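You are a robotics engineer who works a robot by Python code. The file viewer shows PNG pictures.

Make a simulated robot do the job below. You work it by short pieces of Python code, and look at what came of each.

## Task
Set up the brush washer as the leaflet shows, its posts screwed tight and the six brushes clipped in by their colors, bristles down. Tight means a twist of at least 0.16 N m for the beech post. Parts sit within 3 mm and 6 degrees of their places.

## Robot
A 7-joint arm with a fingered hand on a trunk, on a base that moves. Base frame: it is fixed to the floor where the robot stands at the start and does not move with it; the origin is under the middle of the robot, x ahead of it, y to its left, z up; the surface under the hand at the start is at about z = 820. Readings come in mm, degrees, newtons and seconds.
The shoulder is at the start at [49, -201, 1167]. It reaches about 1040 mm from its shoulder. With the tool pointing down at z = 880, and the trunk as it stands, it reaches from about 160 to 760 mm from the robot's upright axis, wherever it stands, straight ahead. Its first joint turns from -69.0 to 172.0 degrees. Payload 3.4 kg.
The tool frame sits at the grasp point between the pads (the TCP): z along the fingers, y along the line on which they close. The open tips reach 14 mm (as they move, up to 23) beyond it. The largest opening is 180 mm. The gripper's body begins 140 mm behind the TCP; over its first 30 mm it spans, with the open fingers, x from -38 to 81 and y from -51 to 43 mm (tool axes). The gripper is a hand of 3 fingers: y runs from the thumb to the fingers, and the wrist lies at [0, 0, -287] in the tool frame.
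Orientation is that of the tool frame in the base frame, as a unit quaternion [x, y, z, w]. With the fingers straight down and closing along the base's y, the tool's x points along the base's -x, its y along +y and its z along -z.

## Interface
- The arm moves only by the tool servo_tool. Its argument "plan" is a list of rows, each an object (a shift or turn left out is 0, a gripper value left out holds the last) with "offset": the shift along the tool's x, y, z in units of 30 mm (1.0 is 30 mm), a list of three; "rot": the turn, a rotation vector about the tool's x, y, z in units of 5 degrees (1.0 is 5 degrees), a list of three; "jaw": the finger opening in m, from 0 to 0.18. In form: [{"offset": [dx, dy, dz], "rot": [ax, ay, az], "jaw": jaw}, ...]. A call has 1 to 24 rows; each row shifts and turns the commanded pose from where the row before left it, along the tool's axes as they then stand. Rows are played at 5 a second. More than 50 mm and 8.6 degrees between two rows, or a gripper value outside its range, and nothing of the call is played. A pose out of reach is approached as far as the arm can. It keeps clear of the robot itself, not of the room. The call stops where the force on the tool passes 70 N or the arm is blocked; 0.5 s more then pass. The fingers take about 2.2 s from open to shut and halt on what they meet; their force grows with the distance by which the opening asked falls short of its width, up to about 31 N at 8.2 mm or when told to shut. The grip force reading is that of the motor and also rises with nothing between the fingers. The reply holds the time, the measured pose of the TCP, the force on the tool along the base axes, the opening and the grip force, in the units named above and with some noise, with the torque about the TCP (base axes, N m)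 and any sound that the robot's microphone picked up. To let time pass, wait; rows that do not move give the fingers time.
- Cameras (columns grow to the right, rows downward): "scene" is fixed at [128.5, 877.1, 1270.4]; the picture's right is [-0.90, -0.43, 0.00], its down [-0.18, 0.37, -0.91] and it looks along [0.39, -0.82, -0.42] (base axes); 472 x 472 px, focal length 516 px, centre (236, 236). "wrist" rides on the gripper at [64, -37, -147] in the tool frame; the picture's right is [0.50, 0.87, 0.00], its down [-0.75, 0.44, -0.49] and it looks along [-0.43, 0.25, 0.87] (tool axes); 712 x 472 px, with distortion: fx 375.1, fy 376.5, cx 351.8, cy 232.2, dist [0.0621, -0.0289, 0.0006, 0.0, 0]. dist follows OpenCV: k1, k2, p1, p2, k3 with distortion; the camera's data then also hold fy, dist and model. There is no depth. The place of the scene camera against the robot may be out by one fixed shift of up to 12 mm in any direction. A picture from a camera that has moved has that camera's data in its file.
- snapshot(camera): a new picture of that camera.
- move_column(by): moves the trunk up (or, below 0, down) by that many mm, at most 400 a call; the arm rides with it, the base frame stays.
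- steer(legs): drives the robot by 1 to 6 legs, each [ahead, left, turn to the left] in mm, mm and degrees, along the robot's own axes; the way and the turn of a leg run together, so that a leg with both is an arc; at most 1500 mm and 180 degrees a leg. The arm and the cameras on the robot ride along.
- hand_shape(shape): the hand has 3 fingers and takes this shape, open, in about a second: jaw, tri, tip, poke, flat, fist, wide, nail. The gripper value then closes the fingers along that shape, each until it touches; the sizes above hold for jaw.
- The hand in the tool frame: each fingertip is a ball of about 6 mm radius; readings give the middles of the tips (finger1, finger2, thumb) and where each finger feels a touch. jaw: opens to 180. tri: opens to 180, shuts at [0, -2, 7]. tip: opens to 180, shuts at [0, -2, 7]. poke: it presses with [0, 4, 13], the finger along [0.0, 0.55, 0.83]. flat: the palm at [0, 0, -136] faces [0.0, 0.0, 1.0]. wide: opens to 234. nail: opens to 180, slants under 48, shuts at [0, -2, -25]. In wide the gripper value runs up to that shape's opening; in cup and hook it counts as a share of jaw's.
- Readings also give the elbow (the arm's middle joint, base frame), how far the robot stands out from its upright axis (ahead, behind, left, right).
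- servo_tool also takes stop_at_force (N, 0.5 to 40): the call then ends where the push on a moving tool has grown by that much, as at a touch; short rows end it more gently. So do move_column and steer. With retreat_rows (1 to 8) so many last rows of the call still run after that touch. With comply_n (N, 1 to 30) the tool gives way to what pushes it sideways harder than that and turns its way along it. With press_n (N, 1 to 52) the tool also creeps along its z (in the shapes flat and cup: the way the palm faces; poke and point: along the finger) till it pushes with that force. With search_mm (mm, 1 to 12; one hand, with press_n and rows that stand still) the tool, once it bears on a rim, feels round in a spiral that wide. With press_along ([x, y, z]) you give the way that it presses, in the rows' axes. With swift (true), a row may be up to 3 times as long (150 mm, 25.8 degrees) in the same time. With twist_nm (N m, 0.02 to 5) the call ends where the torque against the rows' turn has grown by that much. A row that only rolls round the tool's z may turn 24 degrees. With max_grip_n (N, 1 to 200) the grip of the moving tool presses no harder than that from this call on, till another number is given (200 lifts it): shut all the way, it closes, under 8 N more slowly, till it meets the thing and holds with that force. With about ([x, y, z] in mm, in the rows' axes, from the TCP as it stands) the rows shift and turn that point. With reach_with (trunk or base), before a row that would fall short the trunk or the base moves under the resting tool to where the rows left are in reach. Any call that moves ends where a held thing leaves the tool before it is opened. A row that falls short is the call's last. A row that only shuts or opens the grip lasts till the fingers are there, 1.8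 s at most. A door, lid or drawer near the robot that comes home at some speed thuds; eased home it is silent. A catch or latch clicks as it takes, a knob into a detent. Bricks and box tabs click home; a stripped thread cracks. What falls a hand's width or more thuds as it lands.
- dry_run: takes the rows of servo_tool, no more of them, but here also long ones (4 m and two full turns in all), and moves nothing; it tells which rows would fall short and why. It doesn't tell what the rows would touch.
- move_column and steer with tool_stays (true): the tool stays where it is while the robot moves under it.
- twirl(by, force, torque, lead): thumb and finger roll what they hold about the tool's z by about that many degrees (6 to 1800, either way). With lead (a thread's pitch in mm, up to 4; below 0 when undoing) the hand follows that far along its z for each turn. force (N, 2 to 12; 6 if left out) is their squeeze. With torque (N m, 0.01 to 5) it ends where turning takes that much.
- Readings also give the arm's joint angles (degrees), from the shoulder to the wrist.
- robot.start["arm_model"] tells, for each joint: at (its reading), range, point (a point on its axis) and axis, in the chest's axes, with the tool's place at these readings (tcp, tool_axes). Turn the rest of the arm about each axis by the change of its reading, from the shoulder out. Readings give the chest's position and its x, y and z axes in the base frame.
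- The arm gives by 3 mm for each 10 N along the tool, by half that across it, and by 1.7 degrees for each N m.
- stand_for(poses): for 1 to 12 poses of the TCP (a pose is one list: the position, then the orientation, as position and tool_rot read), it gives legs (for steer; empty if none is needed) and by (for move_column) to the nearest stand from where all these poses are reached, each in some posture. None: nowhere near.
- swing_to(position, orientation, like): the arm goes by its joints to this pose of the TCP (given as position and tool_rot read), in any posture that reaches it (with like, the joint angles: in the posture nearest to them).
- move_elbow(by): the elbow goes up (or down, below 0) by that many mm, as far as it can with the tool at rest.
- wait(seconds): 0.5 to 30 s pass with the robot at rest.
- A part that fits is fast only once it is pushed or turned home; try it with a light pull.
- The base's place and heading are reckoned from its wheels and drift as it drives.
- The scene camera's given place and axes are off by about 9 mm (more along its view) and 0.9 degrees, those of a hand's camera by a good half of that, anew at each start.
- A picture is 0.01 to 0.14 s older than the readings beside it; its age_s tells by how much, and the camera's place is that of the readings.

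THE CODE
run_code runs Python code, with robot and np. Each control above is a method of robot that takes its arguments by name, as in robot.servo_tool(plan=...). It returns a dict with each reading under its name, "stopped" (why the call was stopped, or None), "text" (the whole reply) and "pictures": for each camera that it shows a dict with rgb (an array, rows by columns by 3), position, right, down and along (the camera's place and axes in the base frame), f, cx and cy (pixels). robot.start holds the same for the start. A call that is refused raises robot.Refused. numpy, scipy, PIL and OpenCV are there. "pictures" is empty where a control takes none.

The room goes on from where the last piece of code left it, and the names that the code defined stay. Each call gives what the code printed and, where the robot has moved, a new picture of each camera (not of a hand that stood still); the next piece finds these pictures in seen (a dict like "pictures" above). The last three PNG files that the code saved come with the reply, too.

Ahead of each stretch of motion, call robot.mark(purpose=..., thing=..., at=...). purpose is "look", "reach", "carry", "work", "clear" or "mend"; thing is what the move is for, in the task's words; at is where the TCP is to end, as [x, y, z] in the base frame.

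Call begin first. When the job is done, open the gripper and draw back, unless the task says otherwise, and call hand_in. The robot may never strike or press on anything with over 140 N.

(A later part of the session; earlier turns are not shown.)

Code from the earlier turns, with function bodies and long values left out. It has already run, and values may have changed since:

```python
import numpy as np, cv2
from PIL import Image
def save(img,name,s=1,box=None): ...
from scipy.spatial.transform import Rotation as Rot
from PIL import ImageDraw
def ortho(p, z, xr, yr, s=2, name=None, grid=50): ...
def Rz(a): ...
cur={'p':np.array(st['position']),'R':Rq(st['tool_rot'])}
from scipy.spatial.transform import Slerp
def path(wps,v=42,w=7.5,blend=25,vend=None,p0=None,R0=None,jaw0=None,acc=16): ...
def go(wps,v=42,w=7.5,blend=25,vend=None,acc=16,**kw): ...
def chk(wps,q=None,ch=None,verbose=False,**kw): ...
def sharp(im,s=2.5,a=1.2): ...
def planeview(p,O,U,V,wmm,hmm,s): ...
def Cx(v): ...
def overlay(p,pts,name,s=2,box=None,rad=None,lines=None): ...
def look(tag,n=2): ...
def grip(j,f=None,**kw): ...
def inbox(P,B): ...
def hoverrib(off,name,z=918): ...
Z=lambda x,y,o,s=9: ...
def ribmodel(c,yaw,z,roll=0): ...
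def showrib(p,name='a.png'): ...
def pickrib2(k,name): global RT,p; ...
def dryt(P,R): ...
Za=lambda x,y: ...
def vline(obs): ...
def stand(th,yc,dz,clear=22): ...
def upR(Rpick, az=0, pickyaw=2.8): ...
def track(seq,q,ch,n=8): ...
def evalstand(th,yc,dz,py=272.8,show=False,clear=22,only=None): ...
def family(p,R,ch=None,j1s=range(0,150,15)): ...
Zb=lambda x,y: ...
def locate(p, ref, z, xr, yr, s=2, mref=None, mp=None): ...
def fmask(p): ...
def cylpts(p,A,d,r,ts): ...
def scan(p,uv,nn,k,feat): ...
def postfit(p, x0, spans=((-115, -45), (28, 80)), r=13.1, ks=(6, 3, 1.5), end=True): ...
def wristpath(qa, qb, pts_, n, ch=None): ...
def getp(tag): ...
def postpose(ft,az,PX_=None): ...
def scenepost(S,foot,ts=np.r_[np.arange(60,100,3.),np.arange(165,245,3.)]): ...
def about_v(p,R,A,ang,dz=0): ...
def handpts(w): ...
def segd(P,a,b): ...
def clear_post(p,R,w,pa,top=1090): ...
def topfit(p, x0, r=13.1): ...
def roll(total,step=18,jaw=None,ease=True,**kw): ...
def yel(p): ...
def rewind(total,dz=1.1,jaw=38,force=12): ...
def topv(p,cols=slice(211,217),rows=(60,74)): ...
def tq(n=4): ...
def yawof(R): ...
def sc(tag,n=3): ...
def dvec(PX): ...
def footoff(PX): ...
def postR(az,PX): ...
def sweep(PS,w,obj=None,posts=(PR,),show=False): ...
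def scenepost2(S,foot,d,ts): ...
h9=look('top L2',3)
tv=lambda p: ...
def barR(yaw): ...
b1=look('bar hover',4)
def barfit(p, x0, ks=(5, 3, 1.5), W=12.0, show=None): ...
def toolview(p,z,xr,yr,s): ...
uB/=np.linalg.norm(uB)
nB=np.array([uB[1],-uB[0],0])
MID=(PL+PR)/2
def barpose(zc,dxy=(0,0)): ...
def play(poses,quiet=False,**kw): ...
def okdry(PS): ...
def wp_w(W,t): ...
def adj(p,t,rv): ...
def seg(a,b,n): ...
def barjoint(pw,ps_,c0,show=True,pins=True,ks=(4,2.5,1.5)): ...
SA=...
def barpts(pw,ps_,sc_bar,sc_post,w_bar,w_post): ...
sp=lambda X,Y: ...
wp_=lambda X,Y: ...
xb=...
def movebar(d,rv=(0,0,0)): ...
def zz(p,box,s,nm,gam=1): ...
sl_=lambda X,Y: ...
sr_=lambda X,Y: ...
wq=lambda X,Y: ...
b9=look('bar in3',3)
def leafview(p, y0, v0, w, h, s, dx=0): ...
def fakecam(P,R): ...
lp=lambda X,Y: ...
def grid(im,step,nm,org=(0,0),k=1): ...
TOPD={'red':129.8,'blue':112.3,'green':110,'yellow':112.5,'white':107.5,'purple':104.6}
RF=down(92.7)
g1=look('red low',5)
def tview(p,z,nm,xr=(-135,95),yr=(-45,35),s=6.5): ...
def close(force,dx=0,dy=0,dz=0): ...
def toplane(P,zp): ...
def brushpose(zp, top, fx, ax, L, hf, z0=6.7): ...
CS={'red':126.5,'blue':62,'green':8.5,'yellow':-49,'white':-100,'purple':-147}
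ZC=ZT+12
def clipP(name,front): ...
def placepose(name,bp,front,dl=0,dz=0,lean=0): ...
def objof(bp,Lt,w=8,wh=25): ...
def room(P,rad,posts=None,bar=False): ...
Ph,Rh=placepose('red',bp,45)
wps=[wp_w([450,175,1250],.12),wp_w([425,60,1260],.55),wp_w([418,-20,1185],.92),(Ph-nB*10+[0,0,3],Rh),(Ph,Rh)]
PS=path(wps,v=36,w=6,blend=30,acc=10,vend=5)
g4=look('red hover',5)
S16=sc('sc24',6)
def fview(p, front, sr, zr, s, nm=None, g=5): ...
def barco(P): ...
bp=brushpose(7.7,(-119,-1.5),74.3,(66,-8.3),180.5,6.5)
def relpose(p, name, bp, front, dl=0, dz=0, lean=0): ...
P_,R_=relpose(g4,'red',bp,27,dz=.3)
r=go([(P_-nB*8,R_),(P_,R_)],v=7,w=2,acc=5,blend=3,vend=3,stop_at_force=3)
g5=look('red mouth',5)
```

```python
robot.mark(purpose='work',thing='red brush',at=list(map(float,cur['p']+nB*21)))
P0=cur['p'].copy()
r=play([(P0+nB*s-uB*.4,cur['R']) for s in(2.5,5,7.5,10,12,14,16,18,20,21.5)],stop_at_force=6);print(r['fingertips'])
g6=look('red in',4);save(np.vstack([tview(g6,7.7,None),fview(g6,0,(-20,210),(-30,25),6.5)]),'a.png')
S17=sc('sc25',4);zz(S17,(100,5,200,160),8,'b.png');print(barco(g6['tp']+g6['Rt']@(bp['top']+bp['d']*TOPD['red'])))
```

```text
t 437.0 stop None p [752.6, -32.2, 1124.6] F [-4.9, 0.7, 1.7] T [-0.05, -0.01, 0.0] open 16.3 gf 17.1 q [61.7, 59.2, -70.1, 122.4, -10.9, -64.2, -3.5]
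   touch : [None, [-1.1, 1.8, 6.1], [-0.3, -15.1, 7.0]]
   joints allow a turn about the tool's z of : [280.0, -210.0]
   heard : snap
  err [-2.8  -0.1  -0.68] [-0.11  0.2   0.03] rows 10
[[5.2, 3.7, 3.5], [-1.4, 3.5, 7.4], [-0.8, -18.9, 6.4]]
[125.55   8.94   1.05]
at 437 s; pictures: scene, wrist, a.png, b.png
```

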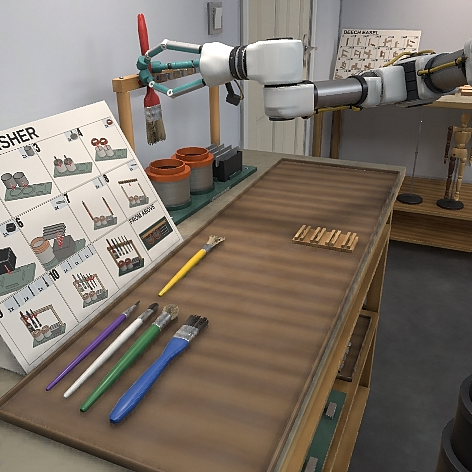

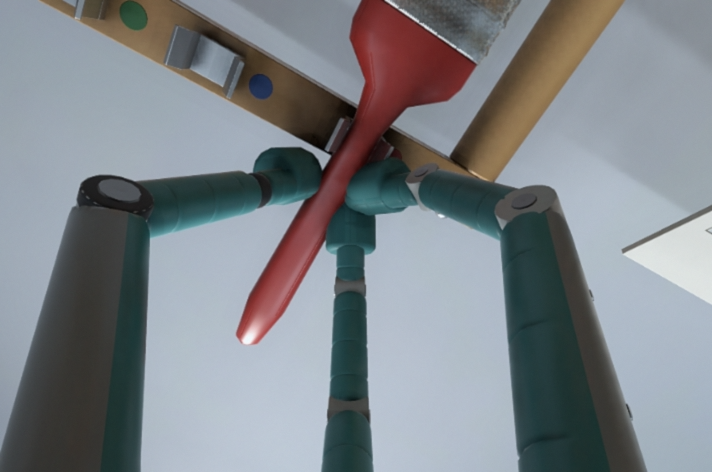

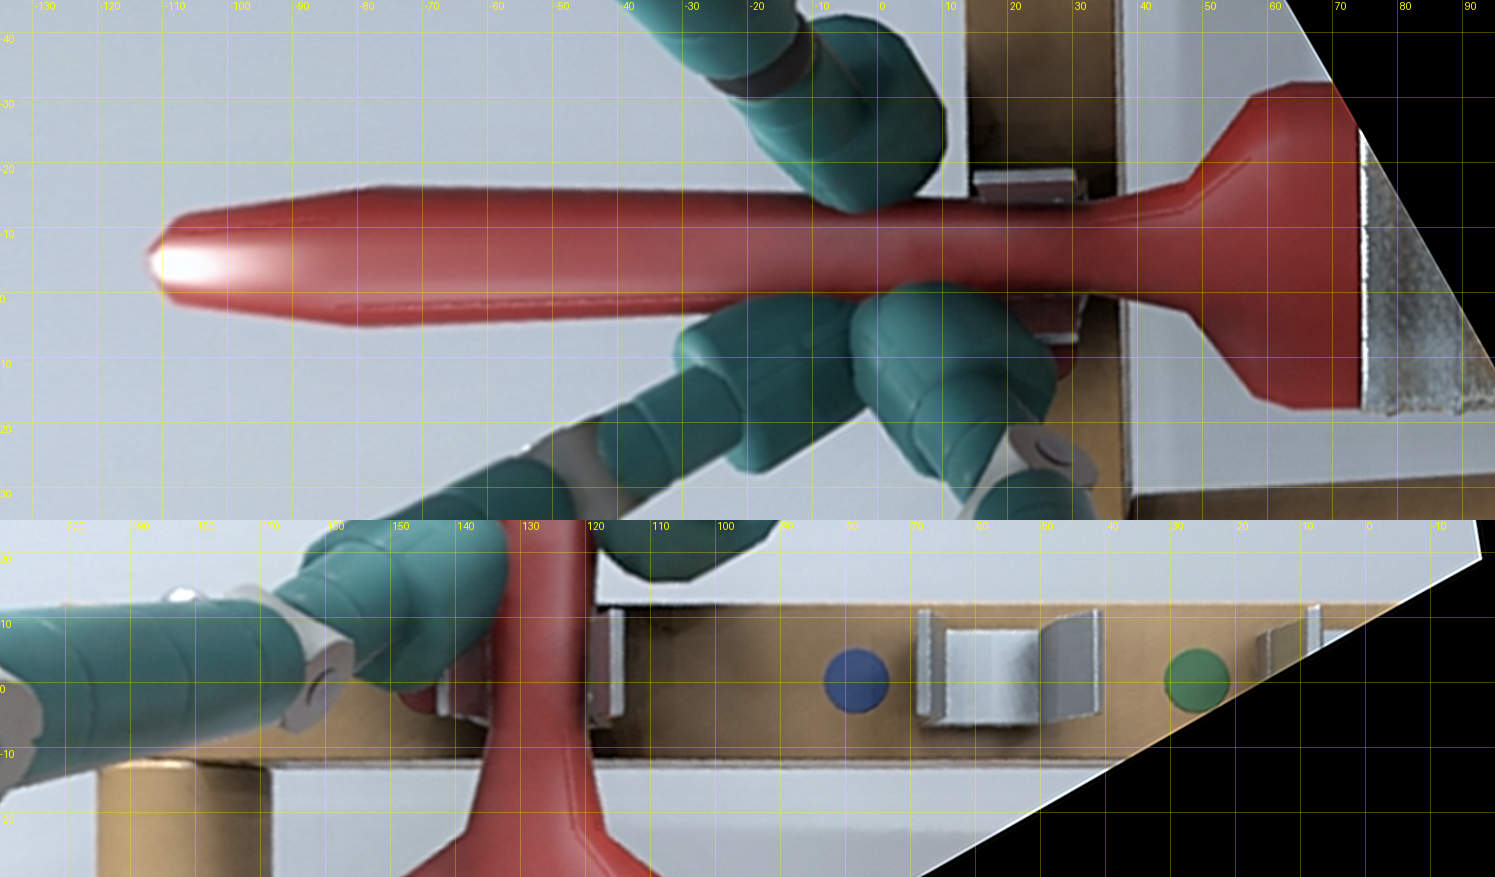

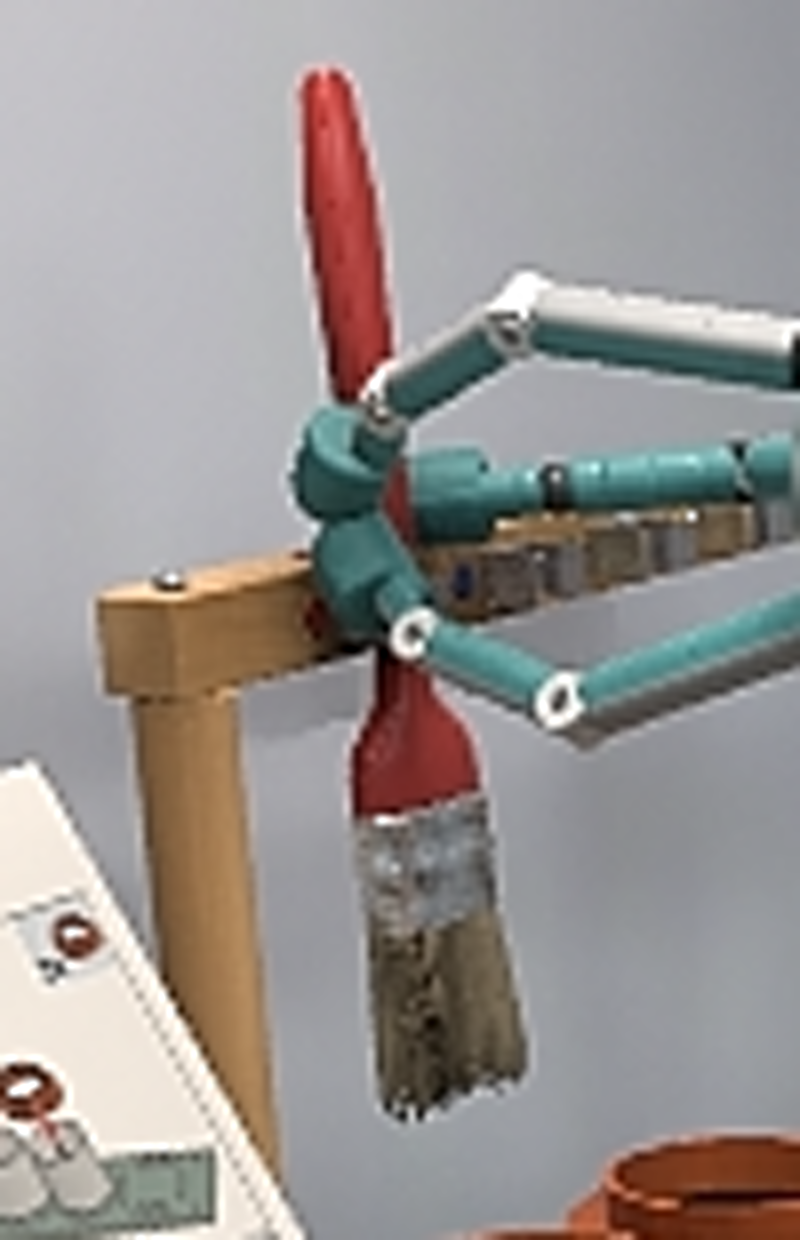

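```python
r=play([(cur['p']-nB*1.3,cur['R']),(cur['p']-nB*2.4,cur['R'])]+[(cur['p']-nB*2.4,cur['R'])]*2);print(r['fingertips'])
g7=look('red eased',4);save(np.vstack([tview(g7,7.7,None),fview(g7,0,(-20,210),(-30,25),6.5)]),'a.png')
S17=sc('sc26',4);Sx=adj(S17,np.array([1.6,11.7,0]),SA+xb[7:10]);overlay(Sx,[],'b.png',s=8,box=(100,5,200,160),lines=[[clipP('red',8)+[0,0,130],clipP('red',8)-[0,0,130]]])
```

```text
t 437.9 stop None p [753.1, -31.5, 1125.1] F [-0.7, 0.2, 3.2] T [-0.06, -0.01, -0.02] open 16.3 gf 17.2 q [61.6, 59.3, -70.1, 122.7, -11.0, -64.4, -3.5]
   mean force : [-0.39, -0.25, 2.74]
   touch : [None, [-0.6, 2.6, 6.8], [0.1, -15.8, 7.6]]
   joints allow a turn about the tool's z of : [280.0, -210.0]
  err [ 0.1   0.55 -0.18] [-0.19  0.2  -0.05] rows 4
[[5.2, 3.7, 3.5], [-1.4, 3.5, 7.4], [-0.8, -18.9, 6.4]]
at 438 s; pictures: scene, wrist, a.png, b.png
```

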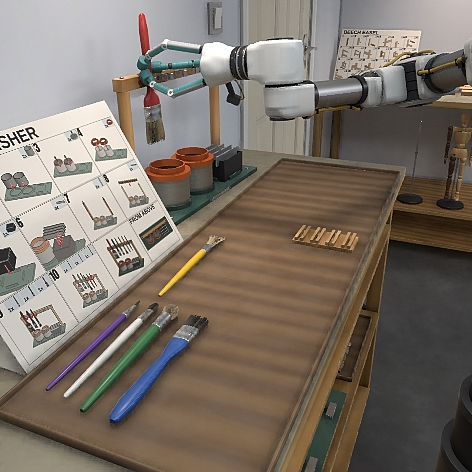

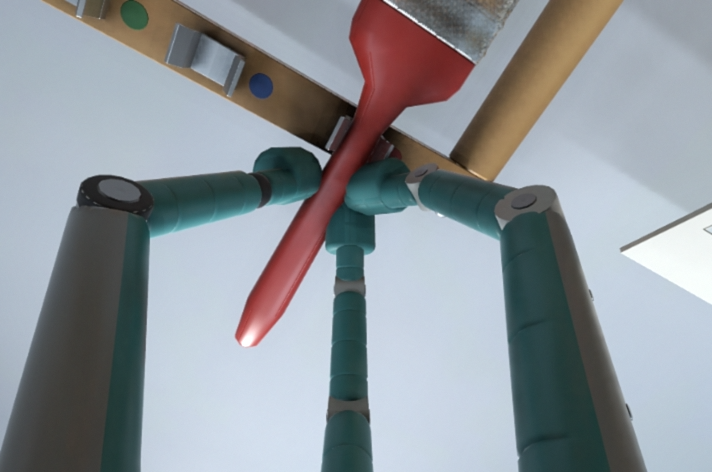

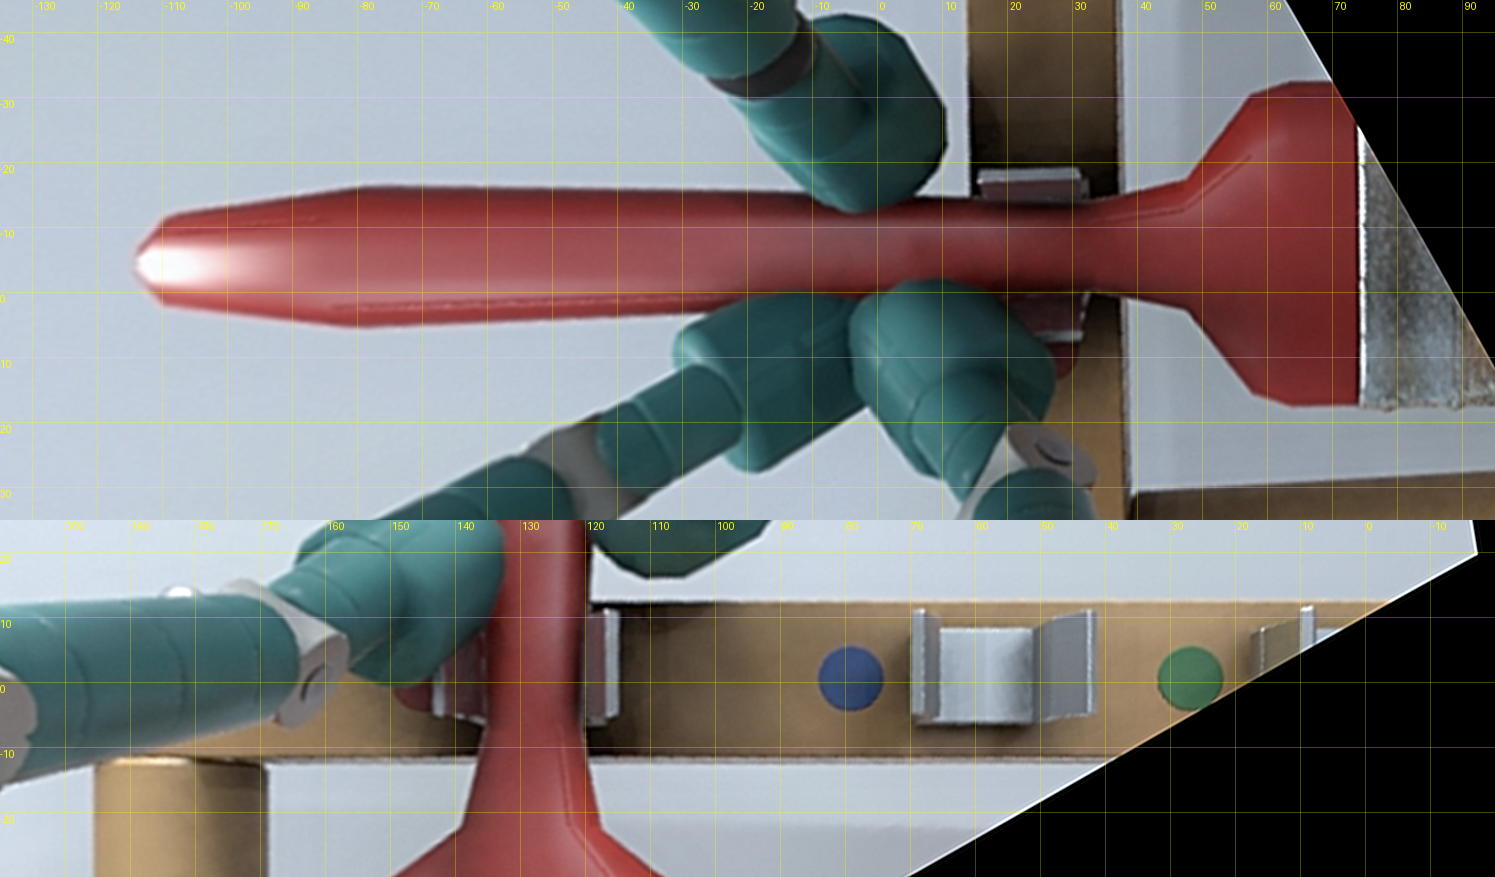

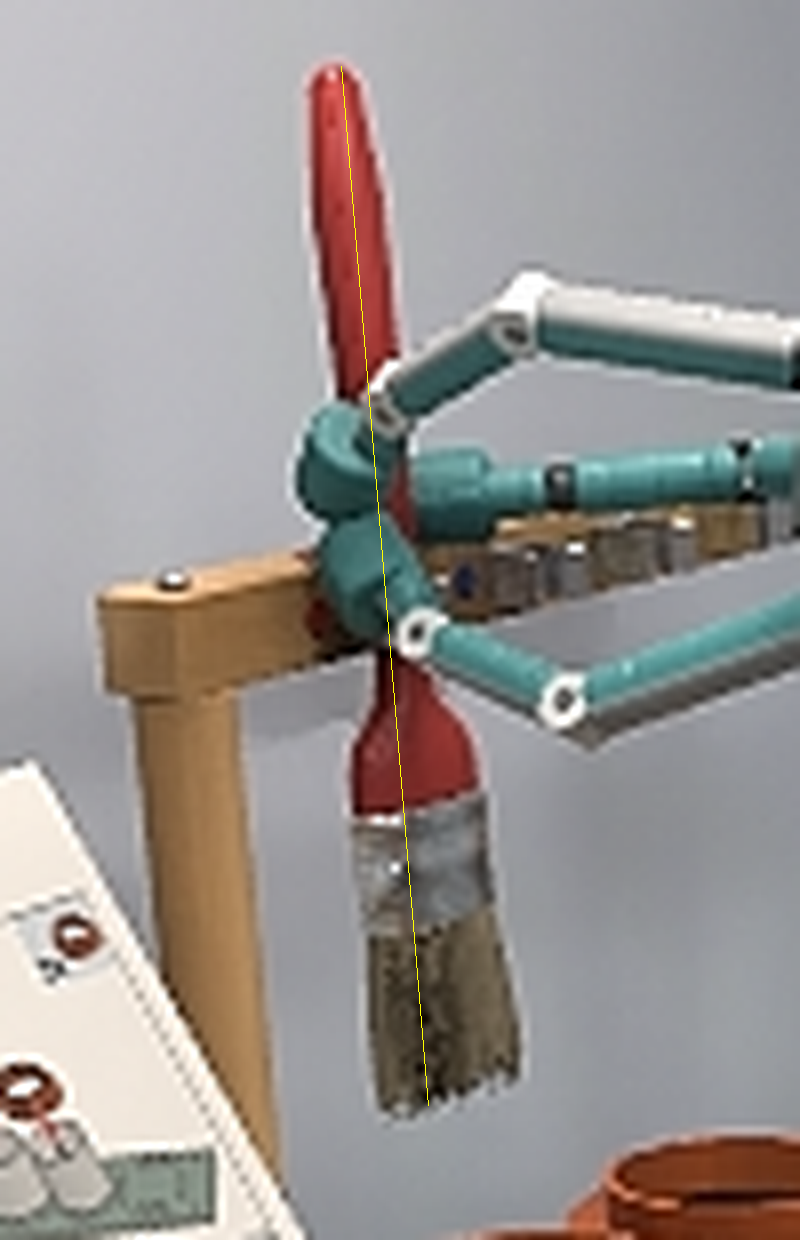

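```python
robot.mark(purpose='clear',thing='red brush',at=list(map(float,cur['p']-nB*50)))
r=grip(40)
g8=look('red free',4);save(np.vstack([tview(g8,7.7,None),fview(g8,0,(-20,210),(-30,25),6.5)]),'a.png')
SCc=SA+xb[7:10]
def scx(tag,n=4): return adj(sc(tag,n),np.array([1.6,11.7,0]),SCc)
S17=scx('sc27');overlay(S17,[],'b.png',s=8,box=(100,5,200,160),lines=[[clipP('red',8)+[0,0,130],clipP('red',8)-[0,0,130]]])
```

```text
t 439.5 stop None p [753.5, -32.3, 1122.9] F [0.1, 0.5, -0.5] T [0.0, 0.01, 0.0] open 40.0 gf 0.0 q [61.5, 59.4, -70.1, 122.8, -11.0, -64.3, -3.4]
   mean force : [-0.42, 0.34, 0.47]
   joints allow a turn about the tool's z of : [280.0, -210.0]
  err [ 0.5  -0.25 -2.38] [-0.03  0.36 -0.06] rows 1
  tips [[22.1, 12.9, 6.6], [-23.2, 12.7, 7.7], [-0.1, -25.9, 7.2]]
at 440 s; pictures: scene, wrist, a.png, b.png
```

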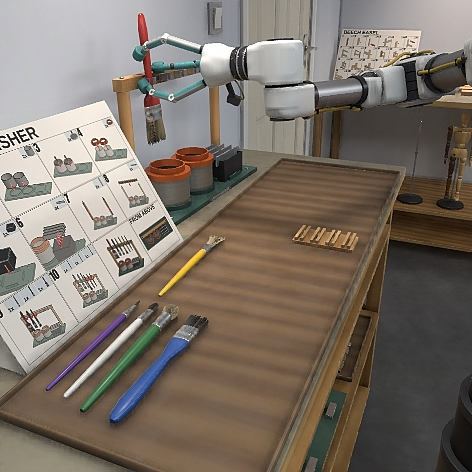

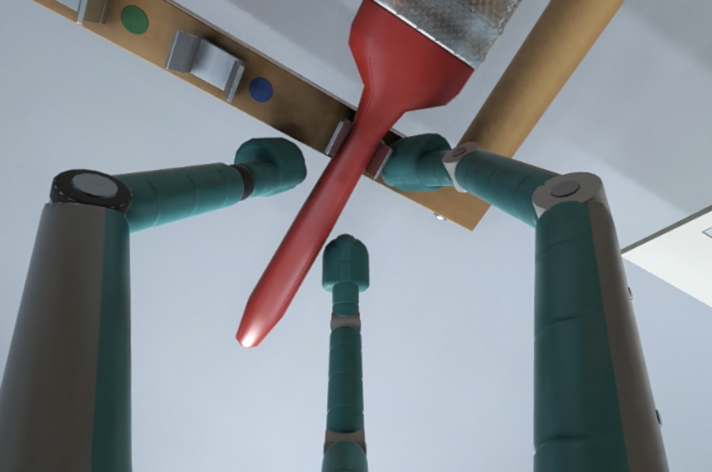

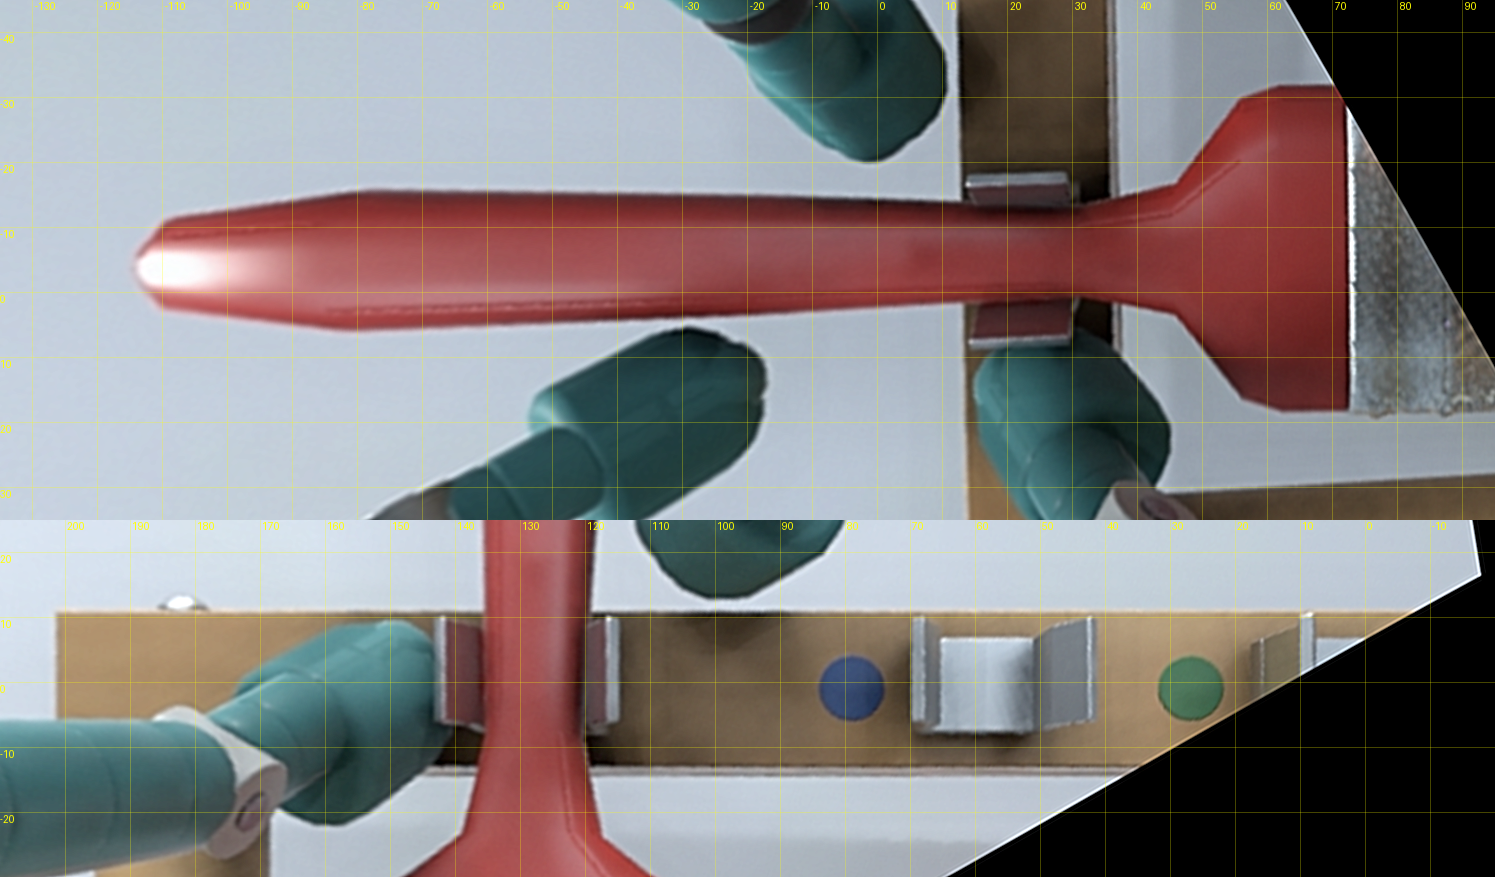

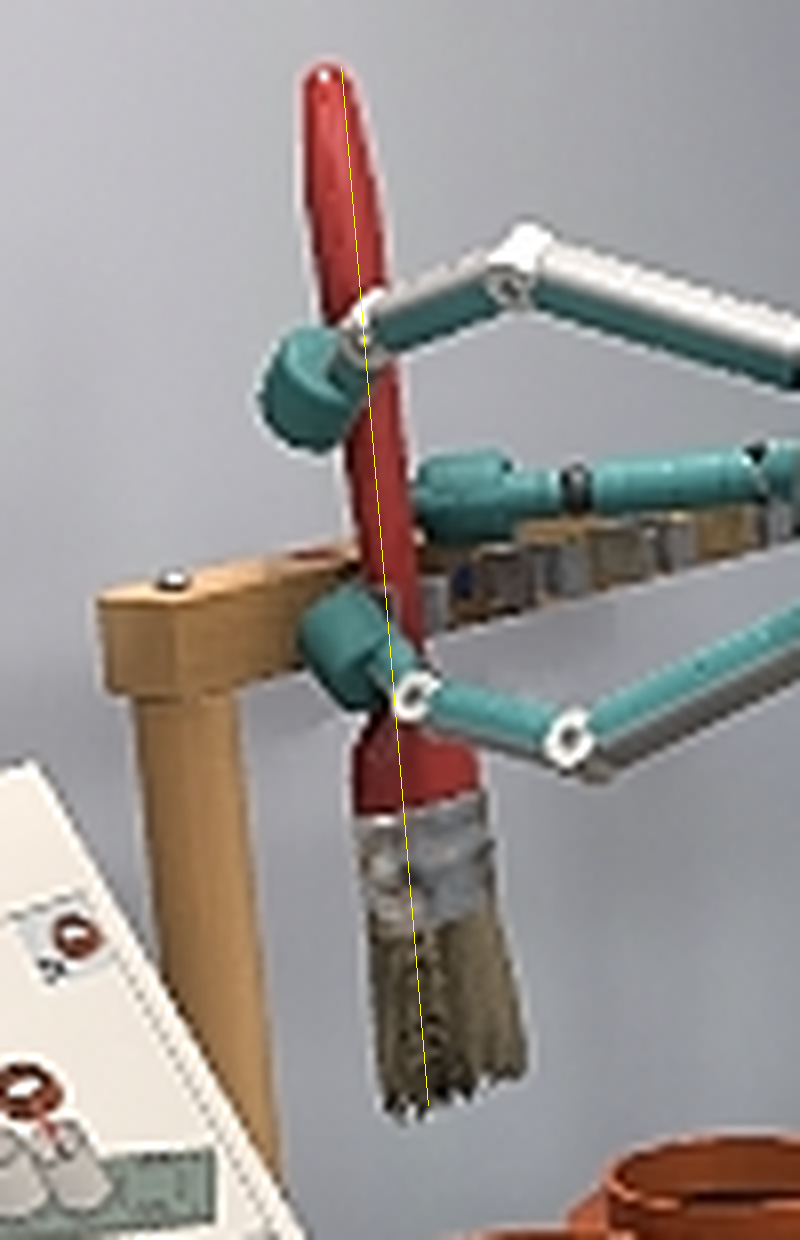

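```python
b_=brushpose(7.7,(-114.3,-3.5),72.4,(66,-6.9),180.5,6.5,z0=7.0)
print(barco(g8['tp']+g8['Rt']@(b_['top']+b_['d']*TOPD['red'])),g8['Rt']@b_['d'],'(bar middle reads -1.1 high, clip at 125.6)')
def hang(pw,ps_,name,top_s,bot_s): pass
HUNG=['red']
ortho(g1,832,(410,580),(290,560),s=5,name='a.png',grid=10)
ortho(b1,832,(410,580),(290,560),s=5,name='b.png',grid=10)
ortho(h9,832,(410,580),(290,560),s=5,name='c.png',grid=10)
```

```text
pinch y -5.8, 108.5 below the end; yaw -0.7 pitch 2.5
[126.2    9.76   0.85] [-0.06  0.01 -1.  ] (bar middle reads -1.1 high, clip at 125.6)
at 440 s; pictures: a.png, b.png, c.png
```

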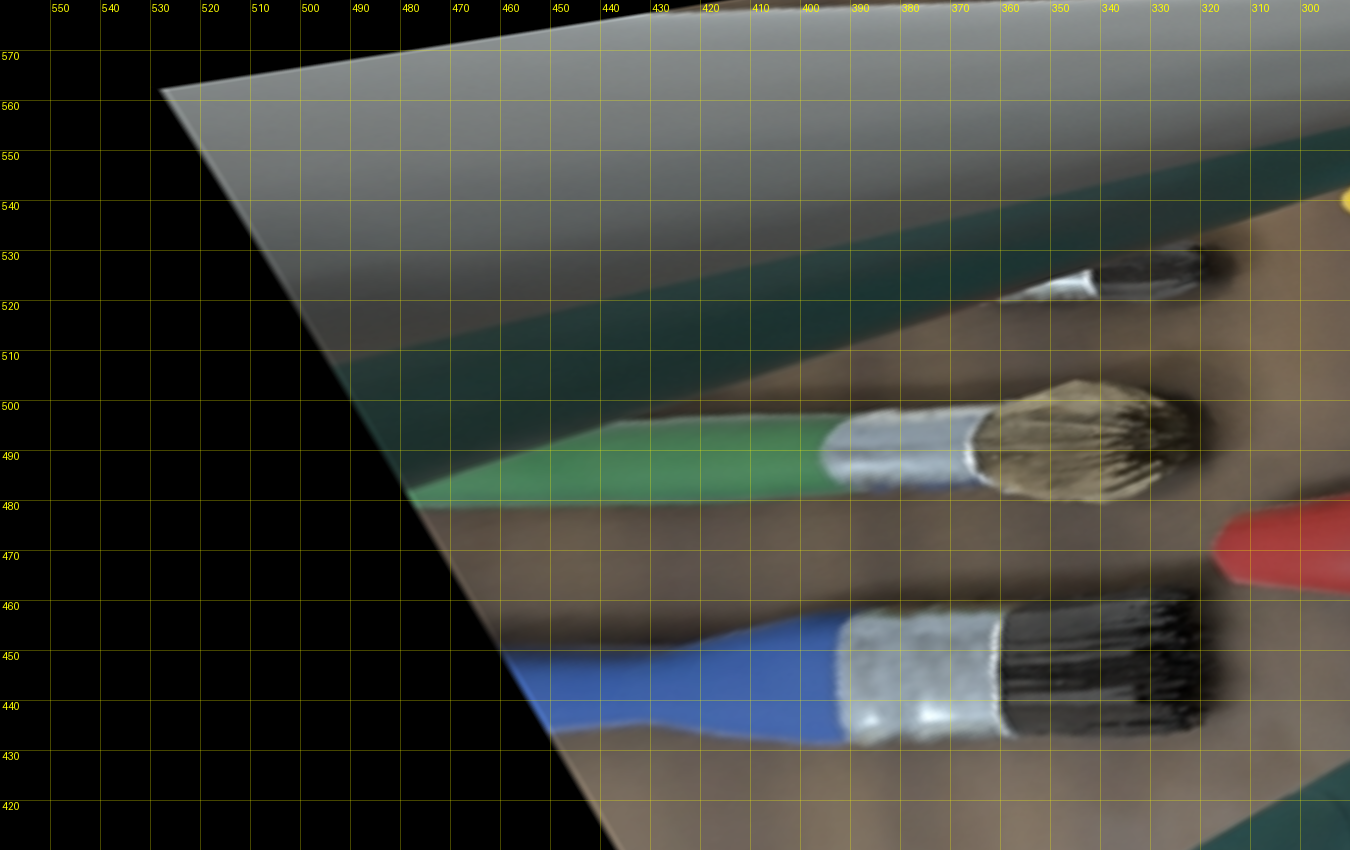

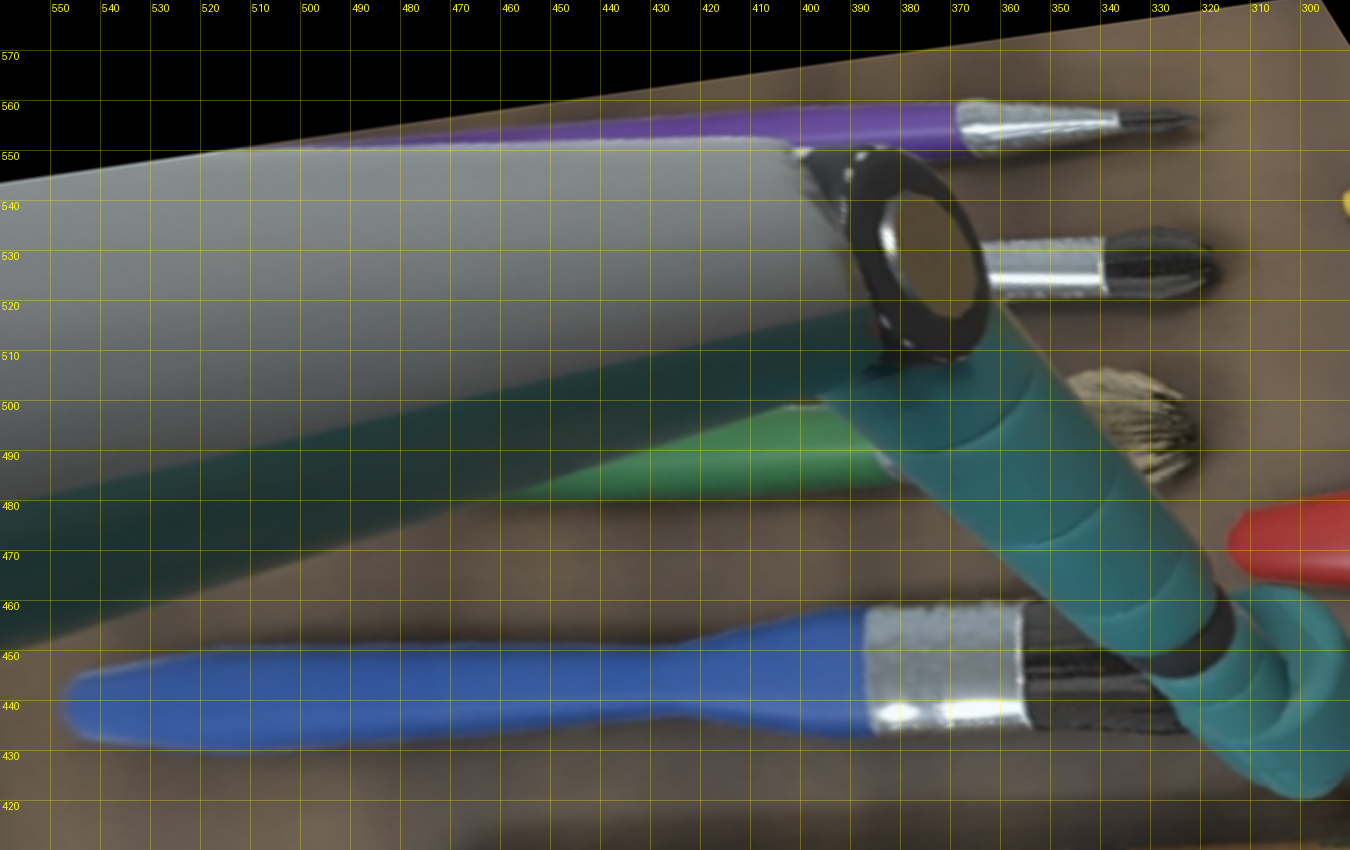

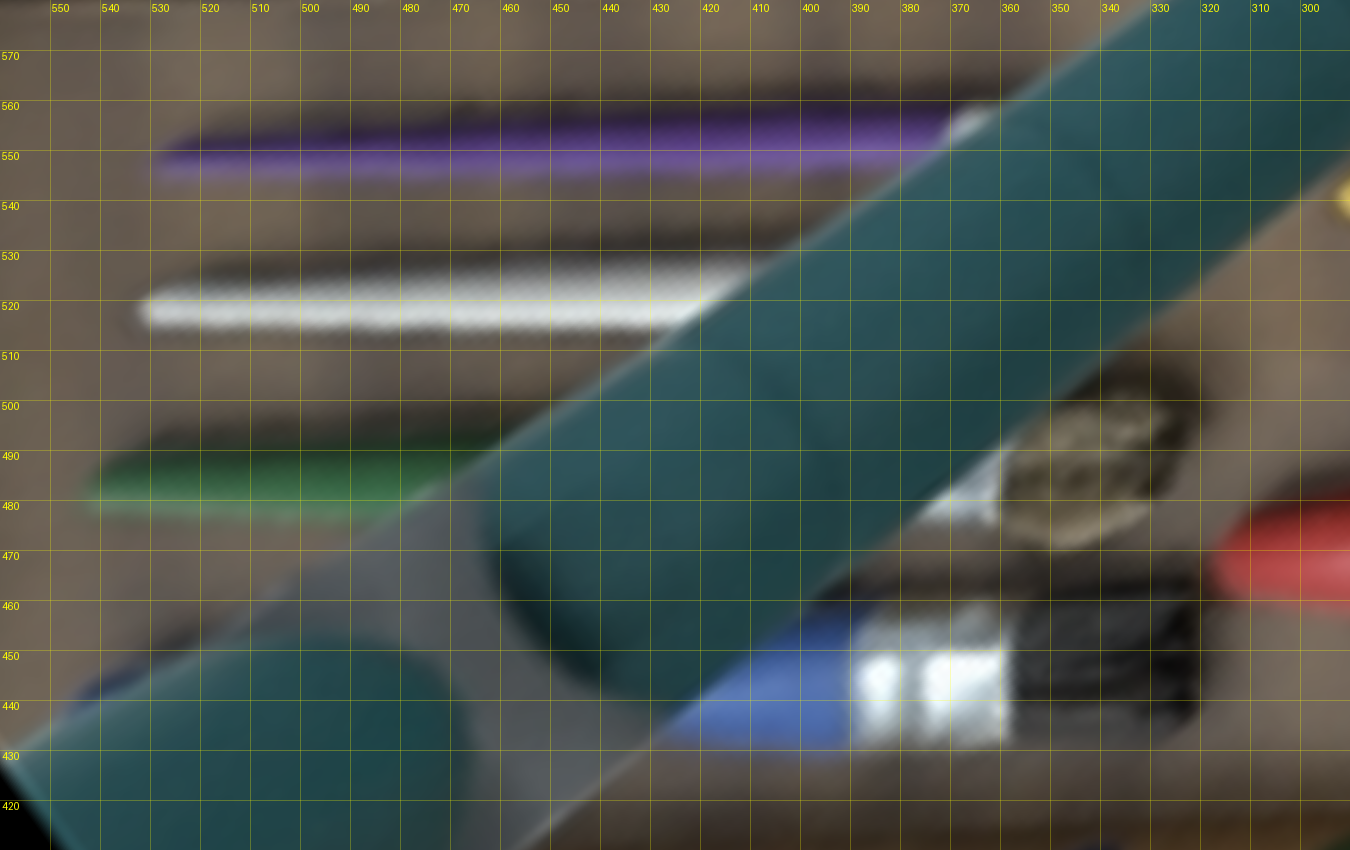

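```python
def topick(G,R1,jaw,side=2.0,up=26):
    P0=cur['p'].copy();R0=cur['R'].copy();sl=Slerp([0,1],Rot.from_matrix([R0,R1]));W1=G+[0,0,up]-287*R1[:,2];Pr=P0-nB*42+uB*side+[0,0,2];W0=Pr-287*R0[:,2]
    def w(W,t): R=sl(t).as_matrix();return (np.array(W,float)+287*R[:,2],R,jaw)
    ym=lambda f:W0[1]+(W1[1]-W0[1])*f
    return [(P0-nB*10+uB*side,R0,None),(Pr,R0,None),w([428,ym(.3),1235],.33),w([(428+W1[0])/2,ym(.72),1225],.8),(G+[0,0,up+25],R1,jaw),(G+[0,0,up],R1,jaw)]
G=np.array([442.3-5.5,457,840.5]);wps=topick(G,RF,38)
PS=path(wps,v=46,w=7.8,blend=14,acc=13,vend=6);print(len(PS));sweep(PS[3:],40);chk(wps)
for x in PS[:5]: print(barco(x[0]))
print(okdry(PS))
```

```text
20
{'leaf': 76, 'wall': 153, 'jars': 167, 'post': 58, 'z': 854, 'bar': 34, 'hung': 50}
chk worst 0.0 margin 9.3 end q [ 93.98  -8.05 -96.92  94.79  89.57 -83.08 -77.42]
[133.5   28.14  26.2 ]
[136.31  52.14  27.16]
[168.42  65.07  22.57]
[212.78  75.05  15.73]
[257.14  85.04   8.9 ]
True
at 440 s; pictures: scene, wrist
```

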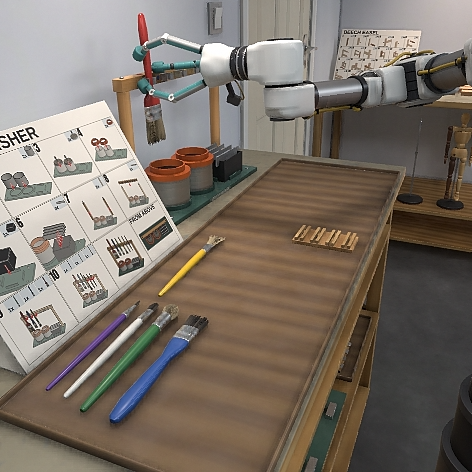

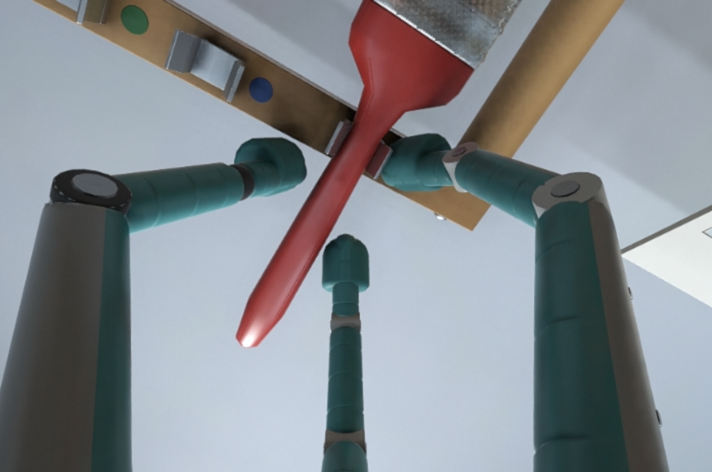

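```python
wps=topick(G,RF,None);PS=path(wps,v=46,w=7.8,blend=14,acc=12,vend=6);assert okdry(PS)
robot.mark(purpose='reach',thing='blue brush',at=list(map(float,G)))
r=play(PS)
k1=look('blue hover',4);print(k1['tp'],yawof(k1['Rt']));tview(k1,k1['tp'][2]-832,'a.png')
S18=scx('sc28');overlay(S18,[],'b.png',s=8,box=(100,5,200,160),lines=[[clipP('red',8)+[0,0,130],clipP('red',8)-[0,0,130]]])
```

```text
t 444.9 stop None p [434.7, 457.3, 865.5] F [0.0, 0.8, 0.5] T [-0.02, 0.01, -0.01] open 39.9 gf 0.1 q [86.4, -7.6, -89.6, 95.4, 82.7, -92.1, -77.6]
   joints allow a turn about the tool's z of : [250.0, -90.0]
  err [-2.1  0.3 -1. ] [0.08 0.25 0.3 ] rows 21
[434.7  456.84 866.2 ] 92.89959442377483
at 445 s; pictures: scene, wrist, a.png, b.png
```

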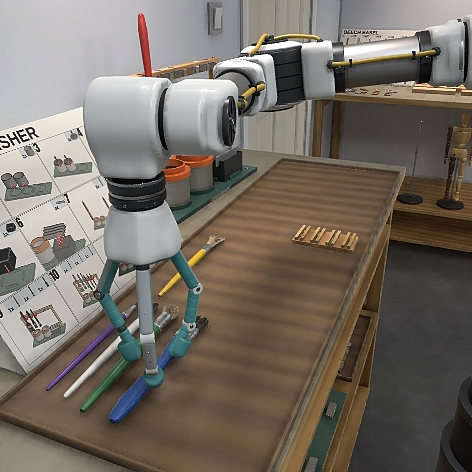

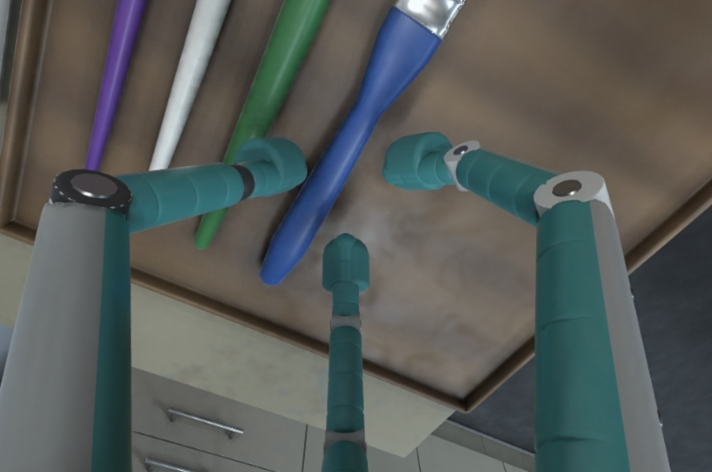

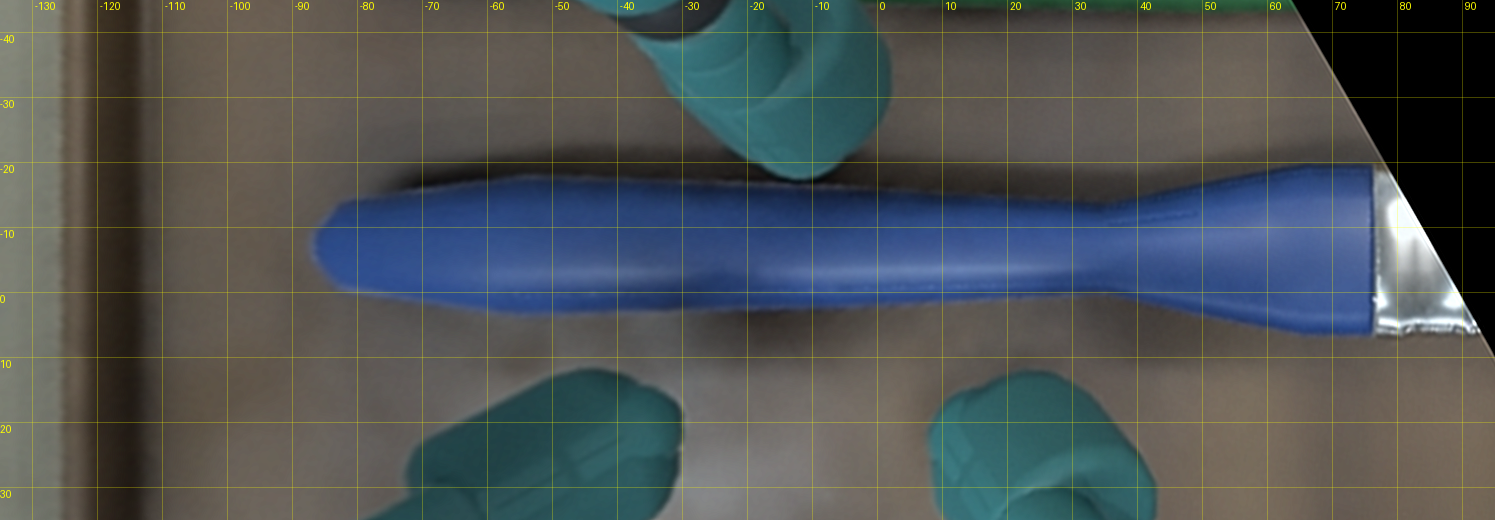

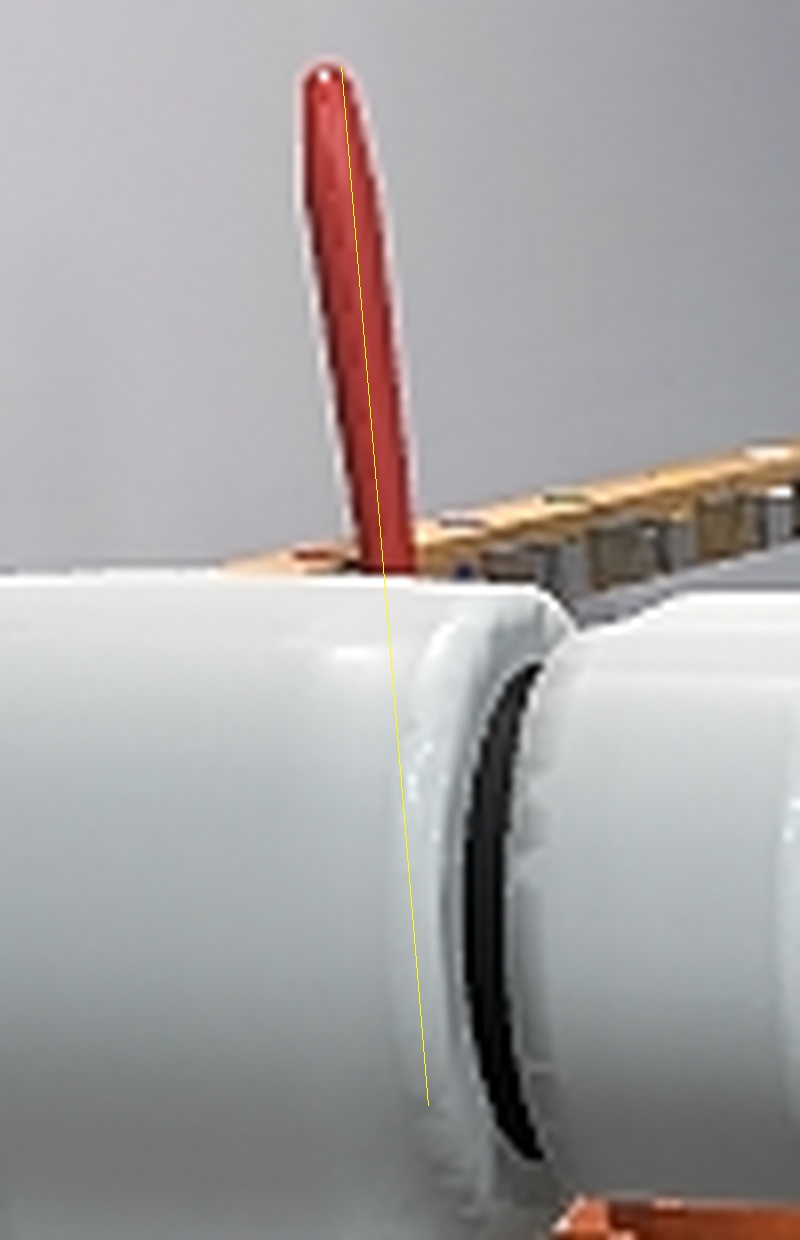

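```python
def descend(p,tx,ty,z):
    d=p['Rt']@np.array([tx,ty,0]);T=cur['p']+[d[0],d[1],z-p['tp'][2]];h=cur['p'][2]-T[2];R=Rz(92.7-yawof(p['Rt']))@cur['R'] if abs(92.7-yawof(p['Rt']))>.4 else cur['R']
    ps=[(cur['p']*.4+T*.6+[0,0,h*.6-4],R)]+[(T+[0,0,dz],R) for dz in np.r_[np.arange(h-9,7,-5),4.5,2,0]]
    return play(ps,stop_at_force=3)
robot.mark(purpose='reach',thing='blue brush',at=[436.,453.5,840])
r=descend(k1,3.5,-1,840.0)
k2=look('blue low',4);print(k2['tp']);v1=tview(k2,7.5,None)
r=close(17)
k3=look('blue held',4);save(np.vstack([v1,tview(k3,7.5,None)]),'a.png')
```

```text
t 446.7 stop None p [435.5, 452.9, 840.1] F [0.3, 0.3, 0.2] T [-0.04, -0.01, 0.0] open 39.9 gf 0.0 q [84.4, -6.8, -91.6, 95.7, 80.6, -90.4, -77.9]
   joints allow a turn about the tool's z of : [260.0, -90.0]
  err [-2.48 -0.66 -0.2 ] [0.08 0.25 0.3 ] rows 7
[435.29 452.55 840.47]
t 448.5 stop None p [435.6, 452.9, 840.1] F [-0.3, 1.0, -0.2] T [0.02, -0.01, 0.03] open 14.6 gf 17.3 q [84.4, -6.8, -91.6, 95.7, 80.6, -90.4, -77.9]
   mean force : [-0.09, 0.06, 0.21]
   touch : [[3.2, 2.2, 6.5], [-2.7, 1.7, 7.4], [-0.3, -16.0, 7.4]]
   joints allow a turn about the tool's z of : [260.0, -90.0]
  err [-2.38 -0.66 -0.2 ] [0.08 0.25 0.3 ] rows 3
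  tips [[5.2, 4.2, 5.6], [-3.0, 4.5, 7.1], [0.3, -19.1, 7.1]]
at 448 s; pictures: scene, wrist, a.png
```

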